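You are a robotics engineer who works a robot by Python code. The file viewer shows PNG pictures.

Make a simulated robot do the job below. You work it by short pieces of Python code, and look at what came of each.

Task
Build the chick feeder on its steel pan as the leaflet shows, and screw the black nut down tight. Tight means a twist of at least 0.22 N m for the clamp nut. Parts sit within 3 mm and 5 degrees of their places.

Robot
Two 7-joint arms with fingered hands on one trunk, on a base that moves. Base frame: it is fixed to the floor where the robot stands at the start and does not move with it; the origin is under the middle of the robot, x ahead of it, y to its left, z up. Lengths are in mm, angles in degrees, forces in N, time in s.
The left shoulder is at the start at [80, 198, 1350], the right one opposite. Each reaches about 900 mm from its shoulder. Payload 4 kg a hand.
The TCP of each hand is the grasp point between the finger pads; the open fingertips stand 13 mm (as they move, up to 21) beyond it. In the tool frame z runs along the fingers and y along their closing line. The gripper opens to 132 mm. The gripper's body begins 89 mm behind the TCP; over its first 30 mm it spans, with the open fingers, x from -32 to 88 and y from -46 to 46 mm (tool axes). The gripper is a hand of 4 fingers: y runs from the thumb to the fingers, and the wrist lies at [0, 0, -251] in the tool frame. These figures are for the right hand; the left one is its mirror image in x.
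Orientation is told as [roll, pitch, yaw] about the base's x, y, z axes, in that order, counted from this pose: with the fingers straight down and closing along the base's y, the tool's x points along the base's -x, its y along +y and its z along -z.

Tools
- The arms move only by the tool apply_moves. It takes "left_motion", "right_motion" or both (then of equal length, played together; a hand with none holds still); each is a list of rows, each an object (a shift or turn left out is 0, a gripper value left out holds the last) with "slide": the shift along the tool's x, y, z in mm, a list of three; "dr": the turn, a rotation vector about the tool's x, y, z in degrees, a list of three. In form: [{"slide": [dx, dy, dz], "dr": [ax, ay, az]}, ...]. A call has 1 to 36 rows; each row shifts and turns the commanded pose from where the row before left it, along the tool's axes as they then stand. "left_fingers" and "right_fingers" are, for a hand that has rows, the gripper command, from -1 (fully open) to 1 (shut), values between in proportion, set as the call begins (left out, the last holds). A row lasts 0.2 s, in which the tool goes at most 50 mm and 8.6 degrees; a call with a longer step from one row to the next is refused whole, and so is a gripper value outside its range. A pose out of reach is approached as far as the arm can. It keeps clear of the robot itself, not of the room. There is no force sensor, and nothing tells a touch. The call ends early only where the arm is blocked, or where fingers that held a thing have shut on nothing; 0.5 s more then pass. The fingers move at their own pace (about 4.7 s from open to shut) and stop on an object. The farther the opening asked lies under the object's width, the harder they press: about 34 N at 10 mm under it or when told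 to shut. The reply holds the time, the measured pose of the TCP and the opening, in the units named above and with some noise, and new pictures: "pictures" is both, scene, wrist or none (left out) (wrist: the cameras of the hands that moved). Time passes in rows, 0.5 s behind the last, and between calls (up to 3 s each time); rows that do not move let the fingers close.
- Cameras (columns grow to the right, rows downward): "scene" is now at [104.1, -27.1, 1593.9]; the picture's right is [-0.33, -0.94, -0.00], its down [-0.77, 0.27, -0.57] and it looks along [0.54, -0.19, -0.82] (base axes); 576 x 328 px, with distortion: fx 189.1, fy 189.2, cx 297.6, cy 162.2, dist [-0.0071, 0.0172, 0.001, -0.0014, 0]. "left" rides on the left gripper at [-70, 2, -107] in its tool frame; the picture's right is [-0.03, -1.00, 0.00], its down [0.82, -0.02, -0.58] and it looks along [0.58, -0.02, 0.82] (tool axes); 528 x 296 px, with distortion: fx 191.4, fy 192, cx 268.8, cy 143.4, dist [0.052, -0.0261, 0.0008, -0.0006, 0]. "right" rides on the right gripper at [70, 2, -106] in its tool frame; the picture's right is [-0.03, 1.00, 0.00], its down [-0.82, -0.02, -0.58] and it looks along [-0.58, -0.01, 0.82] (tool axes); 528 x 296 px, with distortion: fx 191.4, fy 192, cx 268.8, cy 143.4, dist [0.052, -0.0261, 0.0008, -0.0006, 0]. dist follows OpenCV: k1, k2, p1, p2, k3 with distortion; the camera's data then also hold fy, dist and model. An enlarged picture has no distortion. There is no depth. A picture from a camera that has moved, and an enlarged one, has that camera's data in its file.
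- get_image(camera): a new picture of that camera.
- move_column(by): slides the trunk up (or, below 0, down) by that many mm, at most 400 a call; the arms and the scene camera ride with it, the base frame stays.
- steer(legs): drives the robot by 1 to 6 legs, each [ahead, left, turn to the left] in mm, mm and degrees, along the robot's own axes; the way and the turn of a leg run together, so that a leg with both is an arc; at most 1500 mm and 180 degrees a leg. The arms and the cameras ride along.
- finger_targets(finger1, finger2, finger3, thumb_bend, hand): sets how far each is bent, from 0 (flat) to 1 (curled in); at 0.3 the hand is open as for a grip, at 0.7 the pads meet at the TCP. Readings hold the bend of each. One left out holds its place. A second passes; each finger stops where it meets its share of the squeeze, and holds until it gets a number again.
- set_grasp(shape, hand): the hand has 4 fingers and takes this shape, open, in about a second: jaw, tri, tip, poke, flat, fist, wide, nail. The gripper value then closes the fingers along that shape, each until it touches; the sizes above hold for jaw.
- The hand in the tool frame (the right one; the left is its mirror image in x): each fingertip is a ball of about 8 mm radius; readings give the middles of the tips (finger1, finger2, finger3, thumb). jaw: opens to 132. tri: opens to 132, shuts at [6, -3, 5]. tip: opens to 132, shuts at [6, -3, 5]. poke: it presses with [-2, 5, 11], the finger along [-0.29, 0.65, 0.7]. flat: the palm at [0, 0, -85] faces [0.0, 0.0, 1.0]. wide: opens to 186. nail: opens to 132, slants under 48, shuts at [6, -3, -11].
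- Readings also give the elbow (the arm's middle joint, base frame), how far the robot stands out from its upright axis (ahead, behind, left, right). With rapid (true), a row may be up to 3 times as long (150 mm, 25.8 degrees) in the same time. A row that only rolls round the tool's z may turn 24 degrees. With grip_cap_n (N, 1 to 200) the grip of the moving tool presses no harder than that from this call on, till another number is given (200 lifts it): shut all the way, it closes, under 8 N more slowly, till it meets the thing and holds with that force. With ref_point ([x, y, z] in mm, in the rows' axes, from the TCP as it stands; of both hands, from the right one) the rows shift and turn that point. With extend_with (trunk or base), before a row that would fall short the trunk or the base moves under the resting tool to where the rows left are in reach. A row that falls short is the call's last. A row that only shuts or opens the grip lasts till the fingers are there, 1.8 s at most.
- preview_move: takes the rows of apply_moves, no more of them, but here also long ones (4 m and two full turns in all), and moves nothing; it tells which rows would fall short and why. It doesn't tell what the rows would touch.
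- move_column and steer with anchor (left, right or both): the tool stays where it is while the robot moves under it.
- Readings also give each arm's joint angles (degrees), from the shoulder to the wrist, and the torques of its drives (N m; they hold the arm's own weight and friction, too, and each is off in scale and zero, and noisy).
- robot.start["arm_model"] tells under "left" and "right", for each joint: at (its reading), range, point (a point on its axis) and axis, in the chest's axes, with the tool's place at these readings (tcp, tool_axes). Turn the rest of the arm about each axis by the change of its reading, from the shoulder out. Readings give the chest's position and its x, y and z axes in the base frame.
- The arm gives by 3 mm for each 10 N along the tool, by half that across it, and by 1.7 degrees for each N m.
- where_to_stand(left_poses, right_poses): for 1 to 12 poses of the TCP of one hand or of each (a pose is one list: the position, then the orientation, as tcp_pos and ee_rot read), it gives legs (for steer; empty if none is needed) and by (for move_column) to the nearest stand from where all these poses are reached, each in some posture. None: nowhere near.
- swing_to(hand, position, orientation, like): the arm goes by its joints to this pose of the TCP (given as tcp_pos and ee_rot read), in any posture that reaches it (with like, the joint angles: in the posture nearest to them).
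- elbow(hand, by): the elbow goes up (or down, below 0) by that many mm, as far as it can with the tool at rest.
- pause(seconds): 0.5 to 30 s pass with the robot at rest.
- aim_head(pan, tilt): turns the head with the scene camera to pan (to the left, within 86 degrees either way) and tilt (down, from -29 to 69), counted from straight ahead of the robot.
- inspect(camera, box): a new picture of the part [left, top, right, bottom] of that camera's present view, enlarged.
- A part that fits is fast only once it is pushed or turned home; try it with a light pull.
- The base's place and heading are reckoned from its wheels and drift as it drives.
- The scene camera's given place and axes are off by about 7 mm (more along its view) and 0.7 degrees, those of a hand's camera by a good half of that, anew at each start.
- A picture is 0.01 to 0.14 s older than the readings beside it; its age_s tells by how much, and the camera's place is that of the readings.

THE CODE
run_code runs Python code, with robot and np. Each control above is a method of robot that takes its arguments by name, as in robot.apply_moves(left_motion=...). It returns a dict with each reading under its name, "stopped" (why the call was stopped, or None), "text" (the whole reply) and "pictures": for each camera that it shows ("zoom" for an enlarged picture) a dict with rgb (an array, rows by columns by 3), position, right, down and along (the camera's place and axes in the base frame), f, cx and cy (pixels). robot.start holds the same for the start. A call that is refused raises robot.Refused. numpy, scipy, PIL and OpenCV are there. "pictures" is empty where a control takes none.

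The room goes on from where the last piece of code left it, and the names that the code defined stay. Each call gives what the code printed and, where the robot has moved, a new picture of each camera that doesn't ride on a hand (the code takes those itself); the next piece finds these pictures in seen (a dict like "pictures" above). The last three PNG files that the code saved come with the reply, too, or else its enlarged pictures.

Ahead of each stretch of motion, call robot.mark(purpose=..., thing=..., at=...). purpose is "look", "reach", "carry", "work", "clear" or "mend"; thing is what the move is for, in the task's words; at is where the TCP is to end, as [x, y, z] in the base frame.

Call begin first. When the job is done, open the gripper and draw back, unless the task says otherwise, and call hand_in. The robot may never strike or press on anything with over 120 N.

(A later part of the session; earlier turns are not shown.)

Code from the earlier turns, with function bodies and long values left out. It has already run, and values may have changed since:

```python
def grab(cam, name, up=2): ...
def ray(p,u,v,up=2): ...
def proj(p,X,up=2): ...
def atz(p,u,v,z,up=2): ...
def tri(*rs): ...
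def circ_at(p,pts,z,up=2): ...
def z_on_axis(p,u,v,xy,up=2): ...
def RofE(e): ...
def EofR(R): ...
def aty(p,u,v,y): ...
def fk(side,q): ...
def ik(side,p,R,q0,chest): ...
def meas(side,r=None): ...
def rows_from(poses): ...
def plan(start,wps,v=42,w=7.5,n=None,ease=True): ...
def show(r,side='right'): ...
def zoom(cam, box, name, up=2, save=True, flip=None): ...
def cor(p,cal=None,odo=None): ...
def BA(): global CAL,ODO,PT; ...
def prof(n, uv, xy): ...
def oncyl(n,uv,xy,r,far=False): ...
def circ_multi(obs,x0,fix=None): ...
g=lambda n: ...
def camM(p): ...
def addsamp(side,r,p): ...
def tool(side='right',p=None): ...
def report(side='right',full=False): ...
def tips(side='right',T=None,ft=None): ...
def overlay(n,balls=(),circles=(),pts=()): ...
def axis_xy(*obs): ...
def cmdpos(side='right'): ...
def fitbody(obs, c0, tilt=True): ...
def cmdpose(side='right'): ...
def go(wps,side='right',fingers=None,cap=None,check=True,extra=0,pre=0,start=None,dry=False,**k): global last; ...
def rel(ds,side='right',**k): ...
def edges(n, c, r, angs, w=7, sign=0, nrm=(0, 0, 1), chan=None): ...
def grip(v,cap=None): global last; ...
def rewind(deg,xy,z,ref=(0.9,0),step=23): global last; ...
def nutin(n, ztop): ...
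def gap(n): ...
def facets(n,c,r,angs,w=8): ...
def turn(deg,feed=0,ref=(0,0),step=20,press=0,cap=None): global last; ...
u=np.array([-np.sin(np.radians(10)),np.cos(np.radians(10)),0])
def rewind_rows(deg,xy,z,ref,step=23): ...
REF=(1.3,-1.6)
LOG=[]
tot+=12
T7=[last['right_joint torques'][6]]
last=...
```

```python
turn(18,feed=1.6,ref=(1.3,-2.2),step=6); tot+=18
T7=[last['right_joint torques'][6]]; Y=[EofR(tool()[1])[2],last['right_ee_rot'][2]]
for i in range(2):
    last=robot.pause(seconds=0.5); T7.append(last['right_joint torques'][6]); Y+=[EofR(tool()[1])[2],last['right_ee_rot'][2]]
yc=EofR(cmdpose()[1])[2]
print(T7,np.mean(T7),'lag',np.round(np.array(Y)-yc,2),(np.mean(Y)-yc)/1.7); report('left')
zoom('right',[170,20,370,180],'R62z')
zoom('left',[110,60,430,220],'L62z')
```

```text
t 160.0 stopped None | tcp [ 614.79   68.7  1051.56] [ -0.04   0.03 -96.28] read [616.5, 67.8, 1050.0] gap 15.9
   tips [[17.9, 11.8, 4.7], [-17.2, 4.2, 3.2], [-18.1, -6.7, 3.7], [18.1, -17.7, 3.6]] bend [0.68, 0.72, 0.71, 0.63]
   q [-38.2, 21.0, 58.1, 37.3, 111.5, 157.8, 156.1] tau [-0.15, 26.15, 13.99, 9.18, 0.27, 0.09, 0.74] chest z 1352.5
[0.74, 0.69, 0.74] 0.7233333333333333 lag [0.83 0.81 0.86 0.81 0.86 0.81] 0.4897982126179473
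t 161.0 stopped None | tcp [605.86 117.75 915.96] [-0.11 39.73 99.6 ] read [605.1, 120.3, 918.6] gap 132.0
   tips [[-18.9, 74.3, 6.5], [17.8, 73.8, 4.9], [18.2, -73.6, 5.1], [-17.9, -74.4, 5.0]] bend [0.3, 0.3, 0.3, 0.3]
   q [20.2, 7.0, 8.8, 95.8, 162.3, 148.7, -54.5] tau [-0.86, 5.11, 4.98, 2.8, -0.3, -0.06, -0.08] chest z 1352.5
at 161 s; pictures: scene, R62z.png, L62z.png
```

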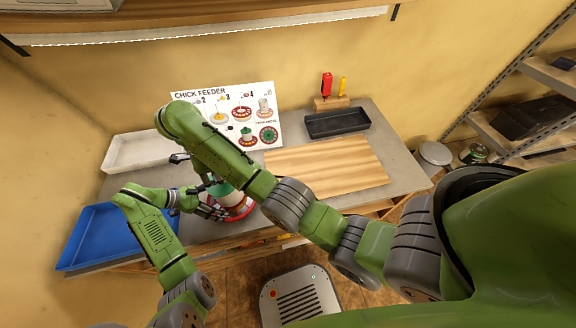

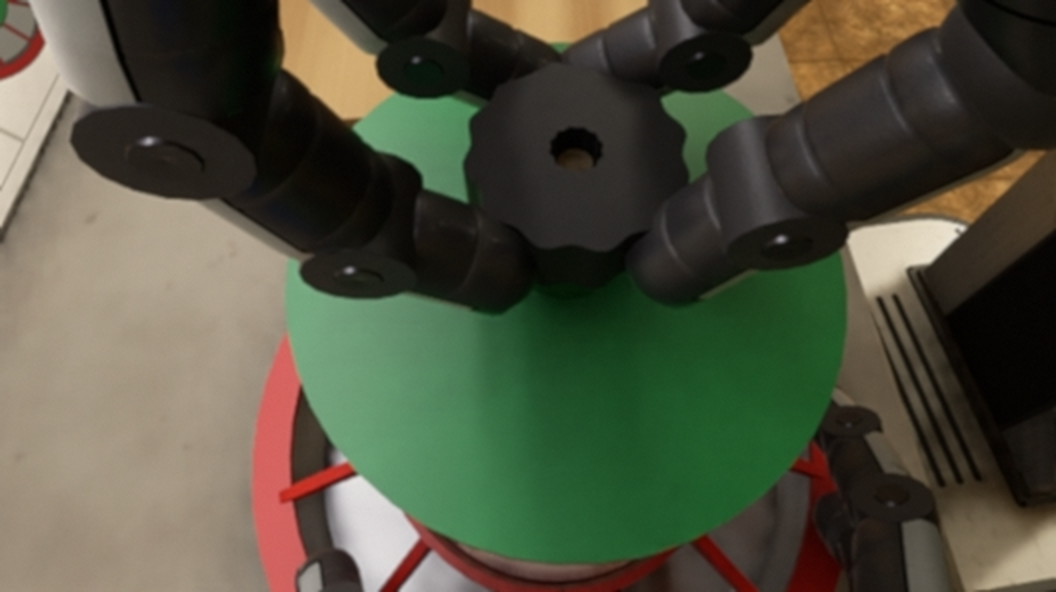

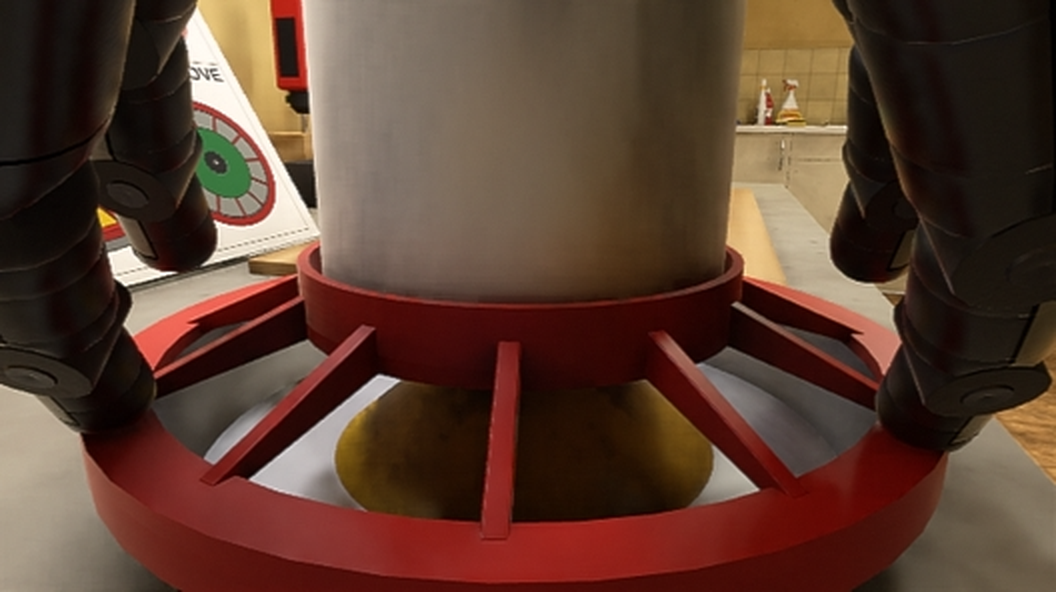

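```python
robot.mark(purpose='clear',thing='black nut and finished chick feeder',at=[610,-190,1035])
grip(0.3)
zoom('right',[170,20,370,180],'R63z',save=False)
PR,RR,_=cmdpose(); PL,RL,_=cmdpose('left')
rowsR,psR=plan((PR,RR),[(PR+[0,0,22],RR),(PR+[1,-4,44],RR),([630,-60,1088],RR),([610,-190,1035],RR)],n=14)
rowsL,psL=plan((PL,RL),[(PL+[0,0,15],RL),(PL+14*u+[0,0,38],RL),([579,259,1018],RL)],n=14)
print([p.round(0).tolist() for p,_ in psR[:6]])
t=robot.preview_move(left_motion=rowsL,right_motion=rowsR)['text']; print(t); assert 'every row is in reach' in t
last=robot.apply_moves(left_motion=rowsL,right_motion=rowsR,right_fingers=-1); report(); report('left')
zoom('left',[240,170,305,215],'L64z')
zoom('left',[185,40,355,205],'L64y')
zoom('scene',[195,160,270,228],'S64z')
```

```text
t 163.1 stopped None | tcp [ 615.29   69.26 1048.14] [ -0.14  -0.03 -97.11] read [616.2, 69.0, 1049.6] gap 47.3
   tips [[18.8, 32.1, 5.6], [-17.8, 31.7, 4.5], [-18.1, -30.9, 4.7], [17.6, -31.1, 5.4]] bend [0.56, 0.56, 0.56, 0.56]
   q [-38.2, 21.0, 57.9, 37.6, 111.3, 158.0, 156.9] tau [-0.05, 23.26, 13.21, 8.26, 0.04, -0.06, 0.16] chest z 1351.7
[[616.0, 69.0, 1049.0], [616.0, 69.0, 1060.0], [616.0, 67.0, 1084.0], [618.0, 59.0, 1093.0], [621.0, 39.0, 1092.0], [625.0, 11.0, 1092.0]]
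every row is in reach
left fingertips at the last pose, as now bent (base frame): [[504.0, 257.0, 1003.0], [509.0, 229.0, 1026.0], [655.0, 255.0, 1026.0], [651.0, 283.0, 1002.0]]
right fingertips at the last pose, as now bent (base frame): [[644.0, -176.0, 1030.0], [639.0, -211.0, 1030.0], [577.0, -204.0, 1030.0], [582.0, -168.0, 1030.0]]
t 166.4 stopped None | tcp [ 609.49 -191.06 1034.32] [ -0.1    0.07 -97.1 ] read [610.7, -191.9, 1032.8] gap 130.1
   tips [[17.9, 73.7, 5.7], [-18.5, 73.4, 5.7], [-17.8, -73.2, 5.0], [18.2, -74.0, 4.9]] bend [0.3, 0.3, 0.3, 0.31]
   q [-8.8, -18.8, 93.8, 41.2, 112.2, 157.1, 128.3] tau [-0.73, 14.96, 13.13, 8.13, -0.06, 0.08, 0.24] chest z 1350.5
t 166.4 stopped None | tcp [ 580.42  257.77 1017.17] [-0.13 40.11 99.98] read [578.7, 259.8, 1018.1] gap 130.9
   tips [[-18.1, 74.5, 6.3], [17.8, 73.8, 4.9], [18.2, -73.6, 5.1], [-19.7, -74.0, 4.3]] bend [0.3, 0.3, 0.3, 0.31]
   q [38.9, -11.7, 86.4, 28.3, 144.5, 165.1, -89.8] tau [0.03, 10.75, 12.7, 5.87, 0.47, 0.57, 0.03] chest z 1350.5
at 166 s; pictures: scene, L64z.png, L64y.png, S64z.png
```

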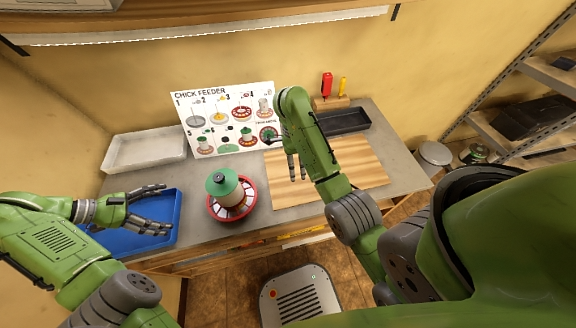

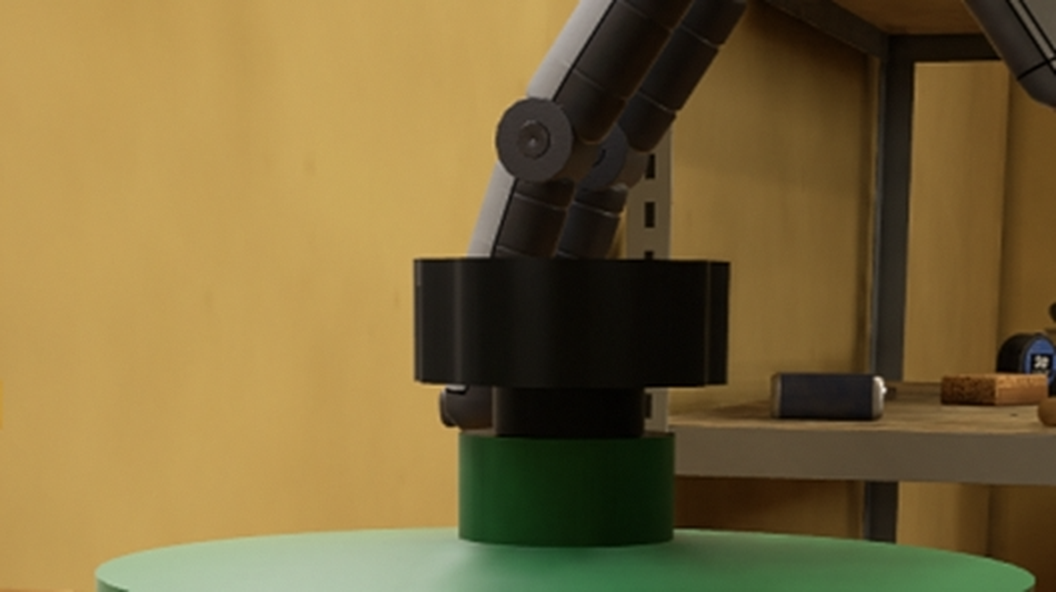

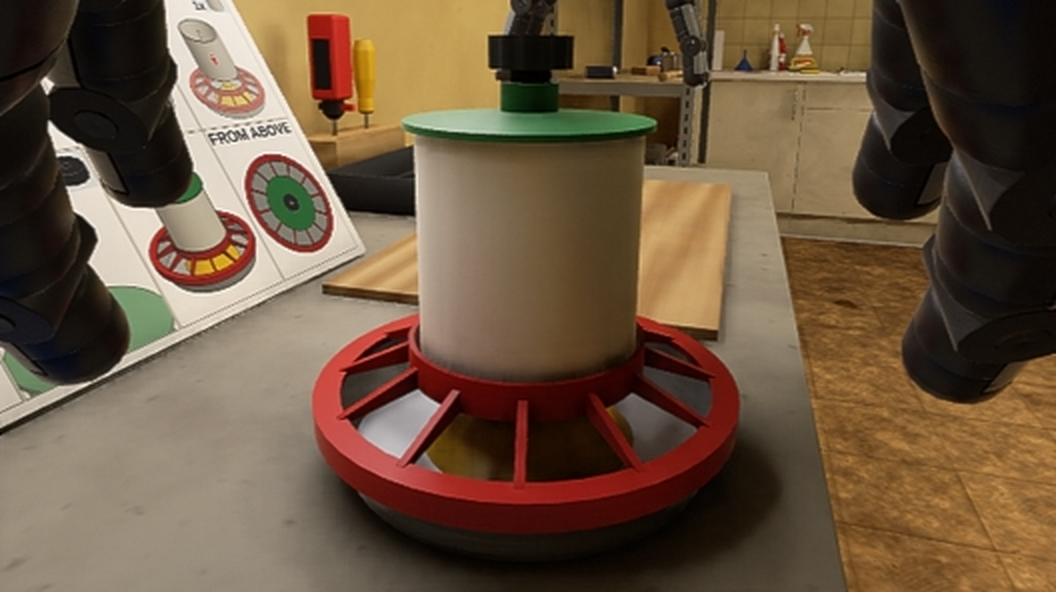

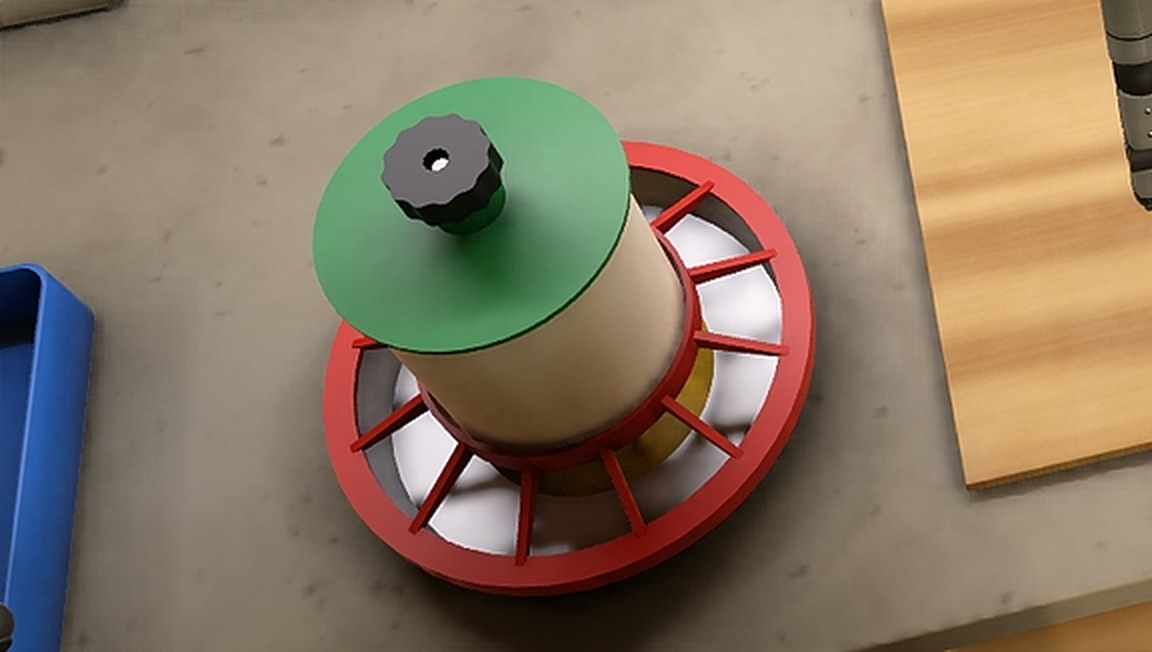

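```python
ax=axis_xy(('L64z',(572,260)),('S64z',(436,159.5))); print('nut',ax)
for nm,c,r,aS,pL in [('lid',[613.5,70,1020],56.3,np.arange(-40,120,5),[(402,121),(657,124)]),('grille',[613.8,70,897],99.8,np.r_[np.arange(95,130,3),np.arange(-60,-5,3)],[(312,400),(741,402),(525,505)])]:
    c=np.array(c,float)
    for w in (7,4):
        e=edges('S64z',c,r,aS,w=w); c,t,s=fitbody([('S64z',e,r,0),('L64y',pL*4,r,0)],c,False)
    print(nm,c,s,'off axis',c[:2]-ax[0])
print('tube',[(prof('L64y',a,ax[0])+prof('L64y',b,ax[0]))/2 for a,b in [((414,145),(645,145)),((420,330),(636,330))]])
```

```text
nut (array([613.57,  71.48]), array([1055.72, 1058.22]), array([ 0., -0.]))
lid [ 614.66   71.23 1020.51] 0.34 off axis [ 1.09 -0.26]
grille [613.97  71.69 898.33] 0.4 off axis [0.4  0.21]
tube [array([   0.14, 1008.08]), array([  0.2 , 919.64])]
at 166 s; pictures: none, as the robot has not moved
```

Request:
hand_in()

```text
Handed in.
```

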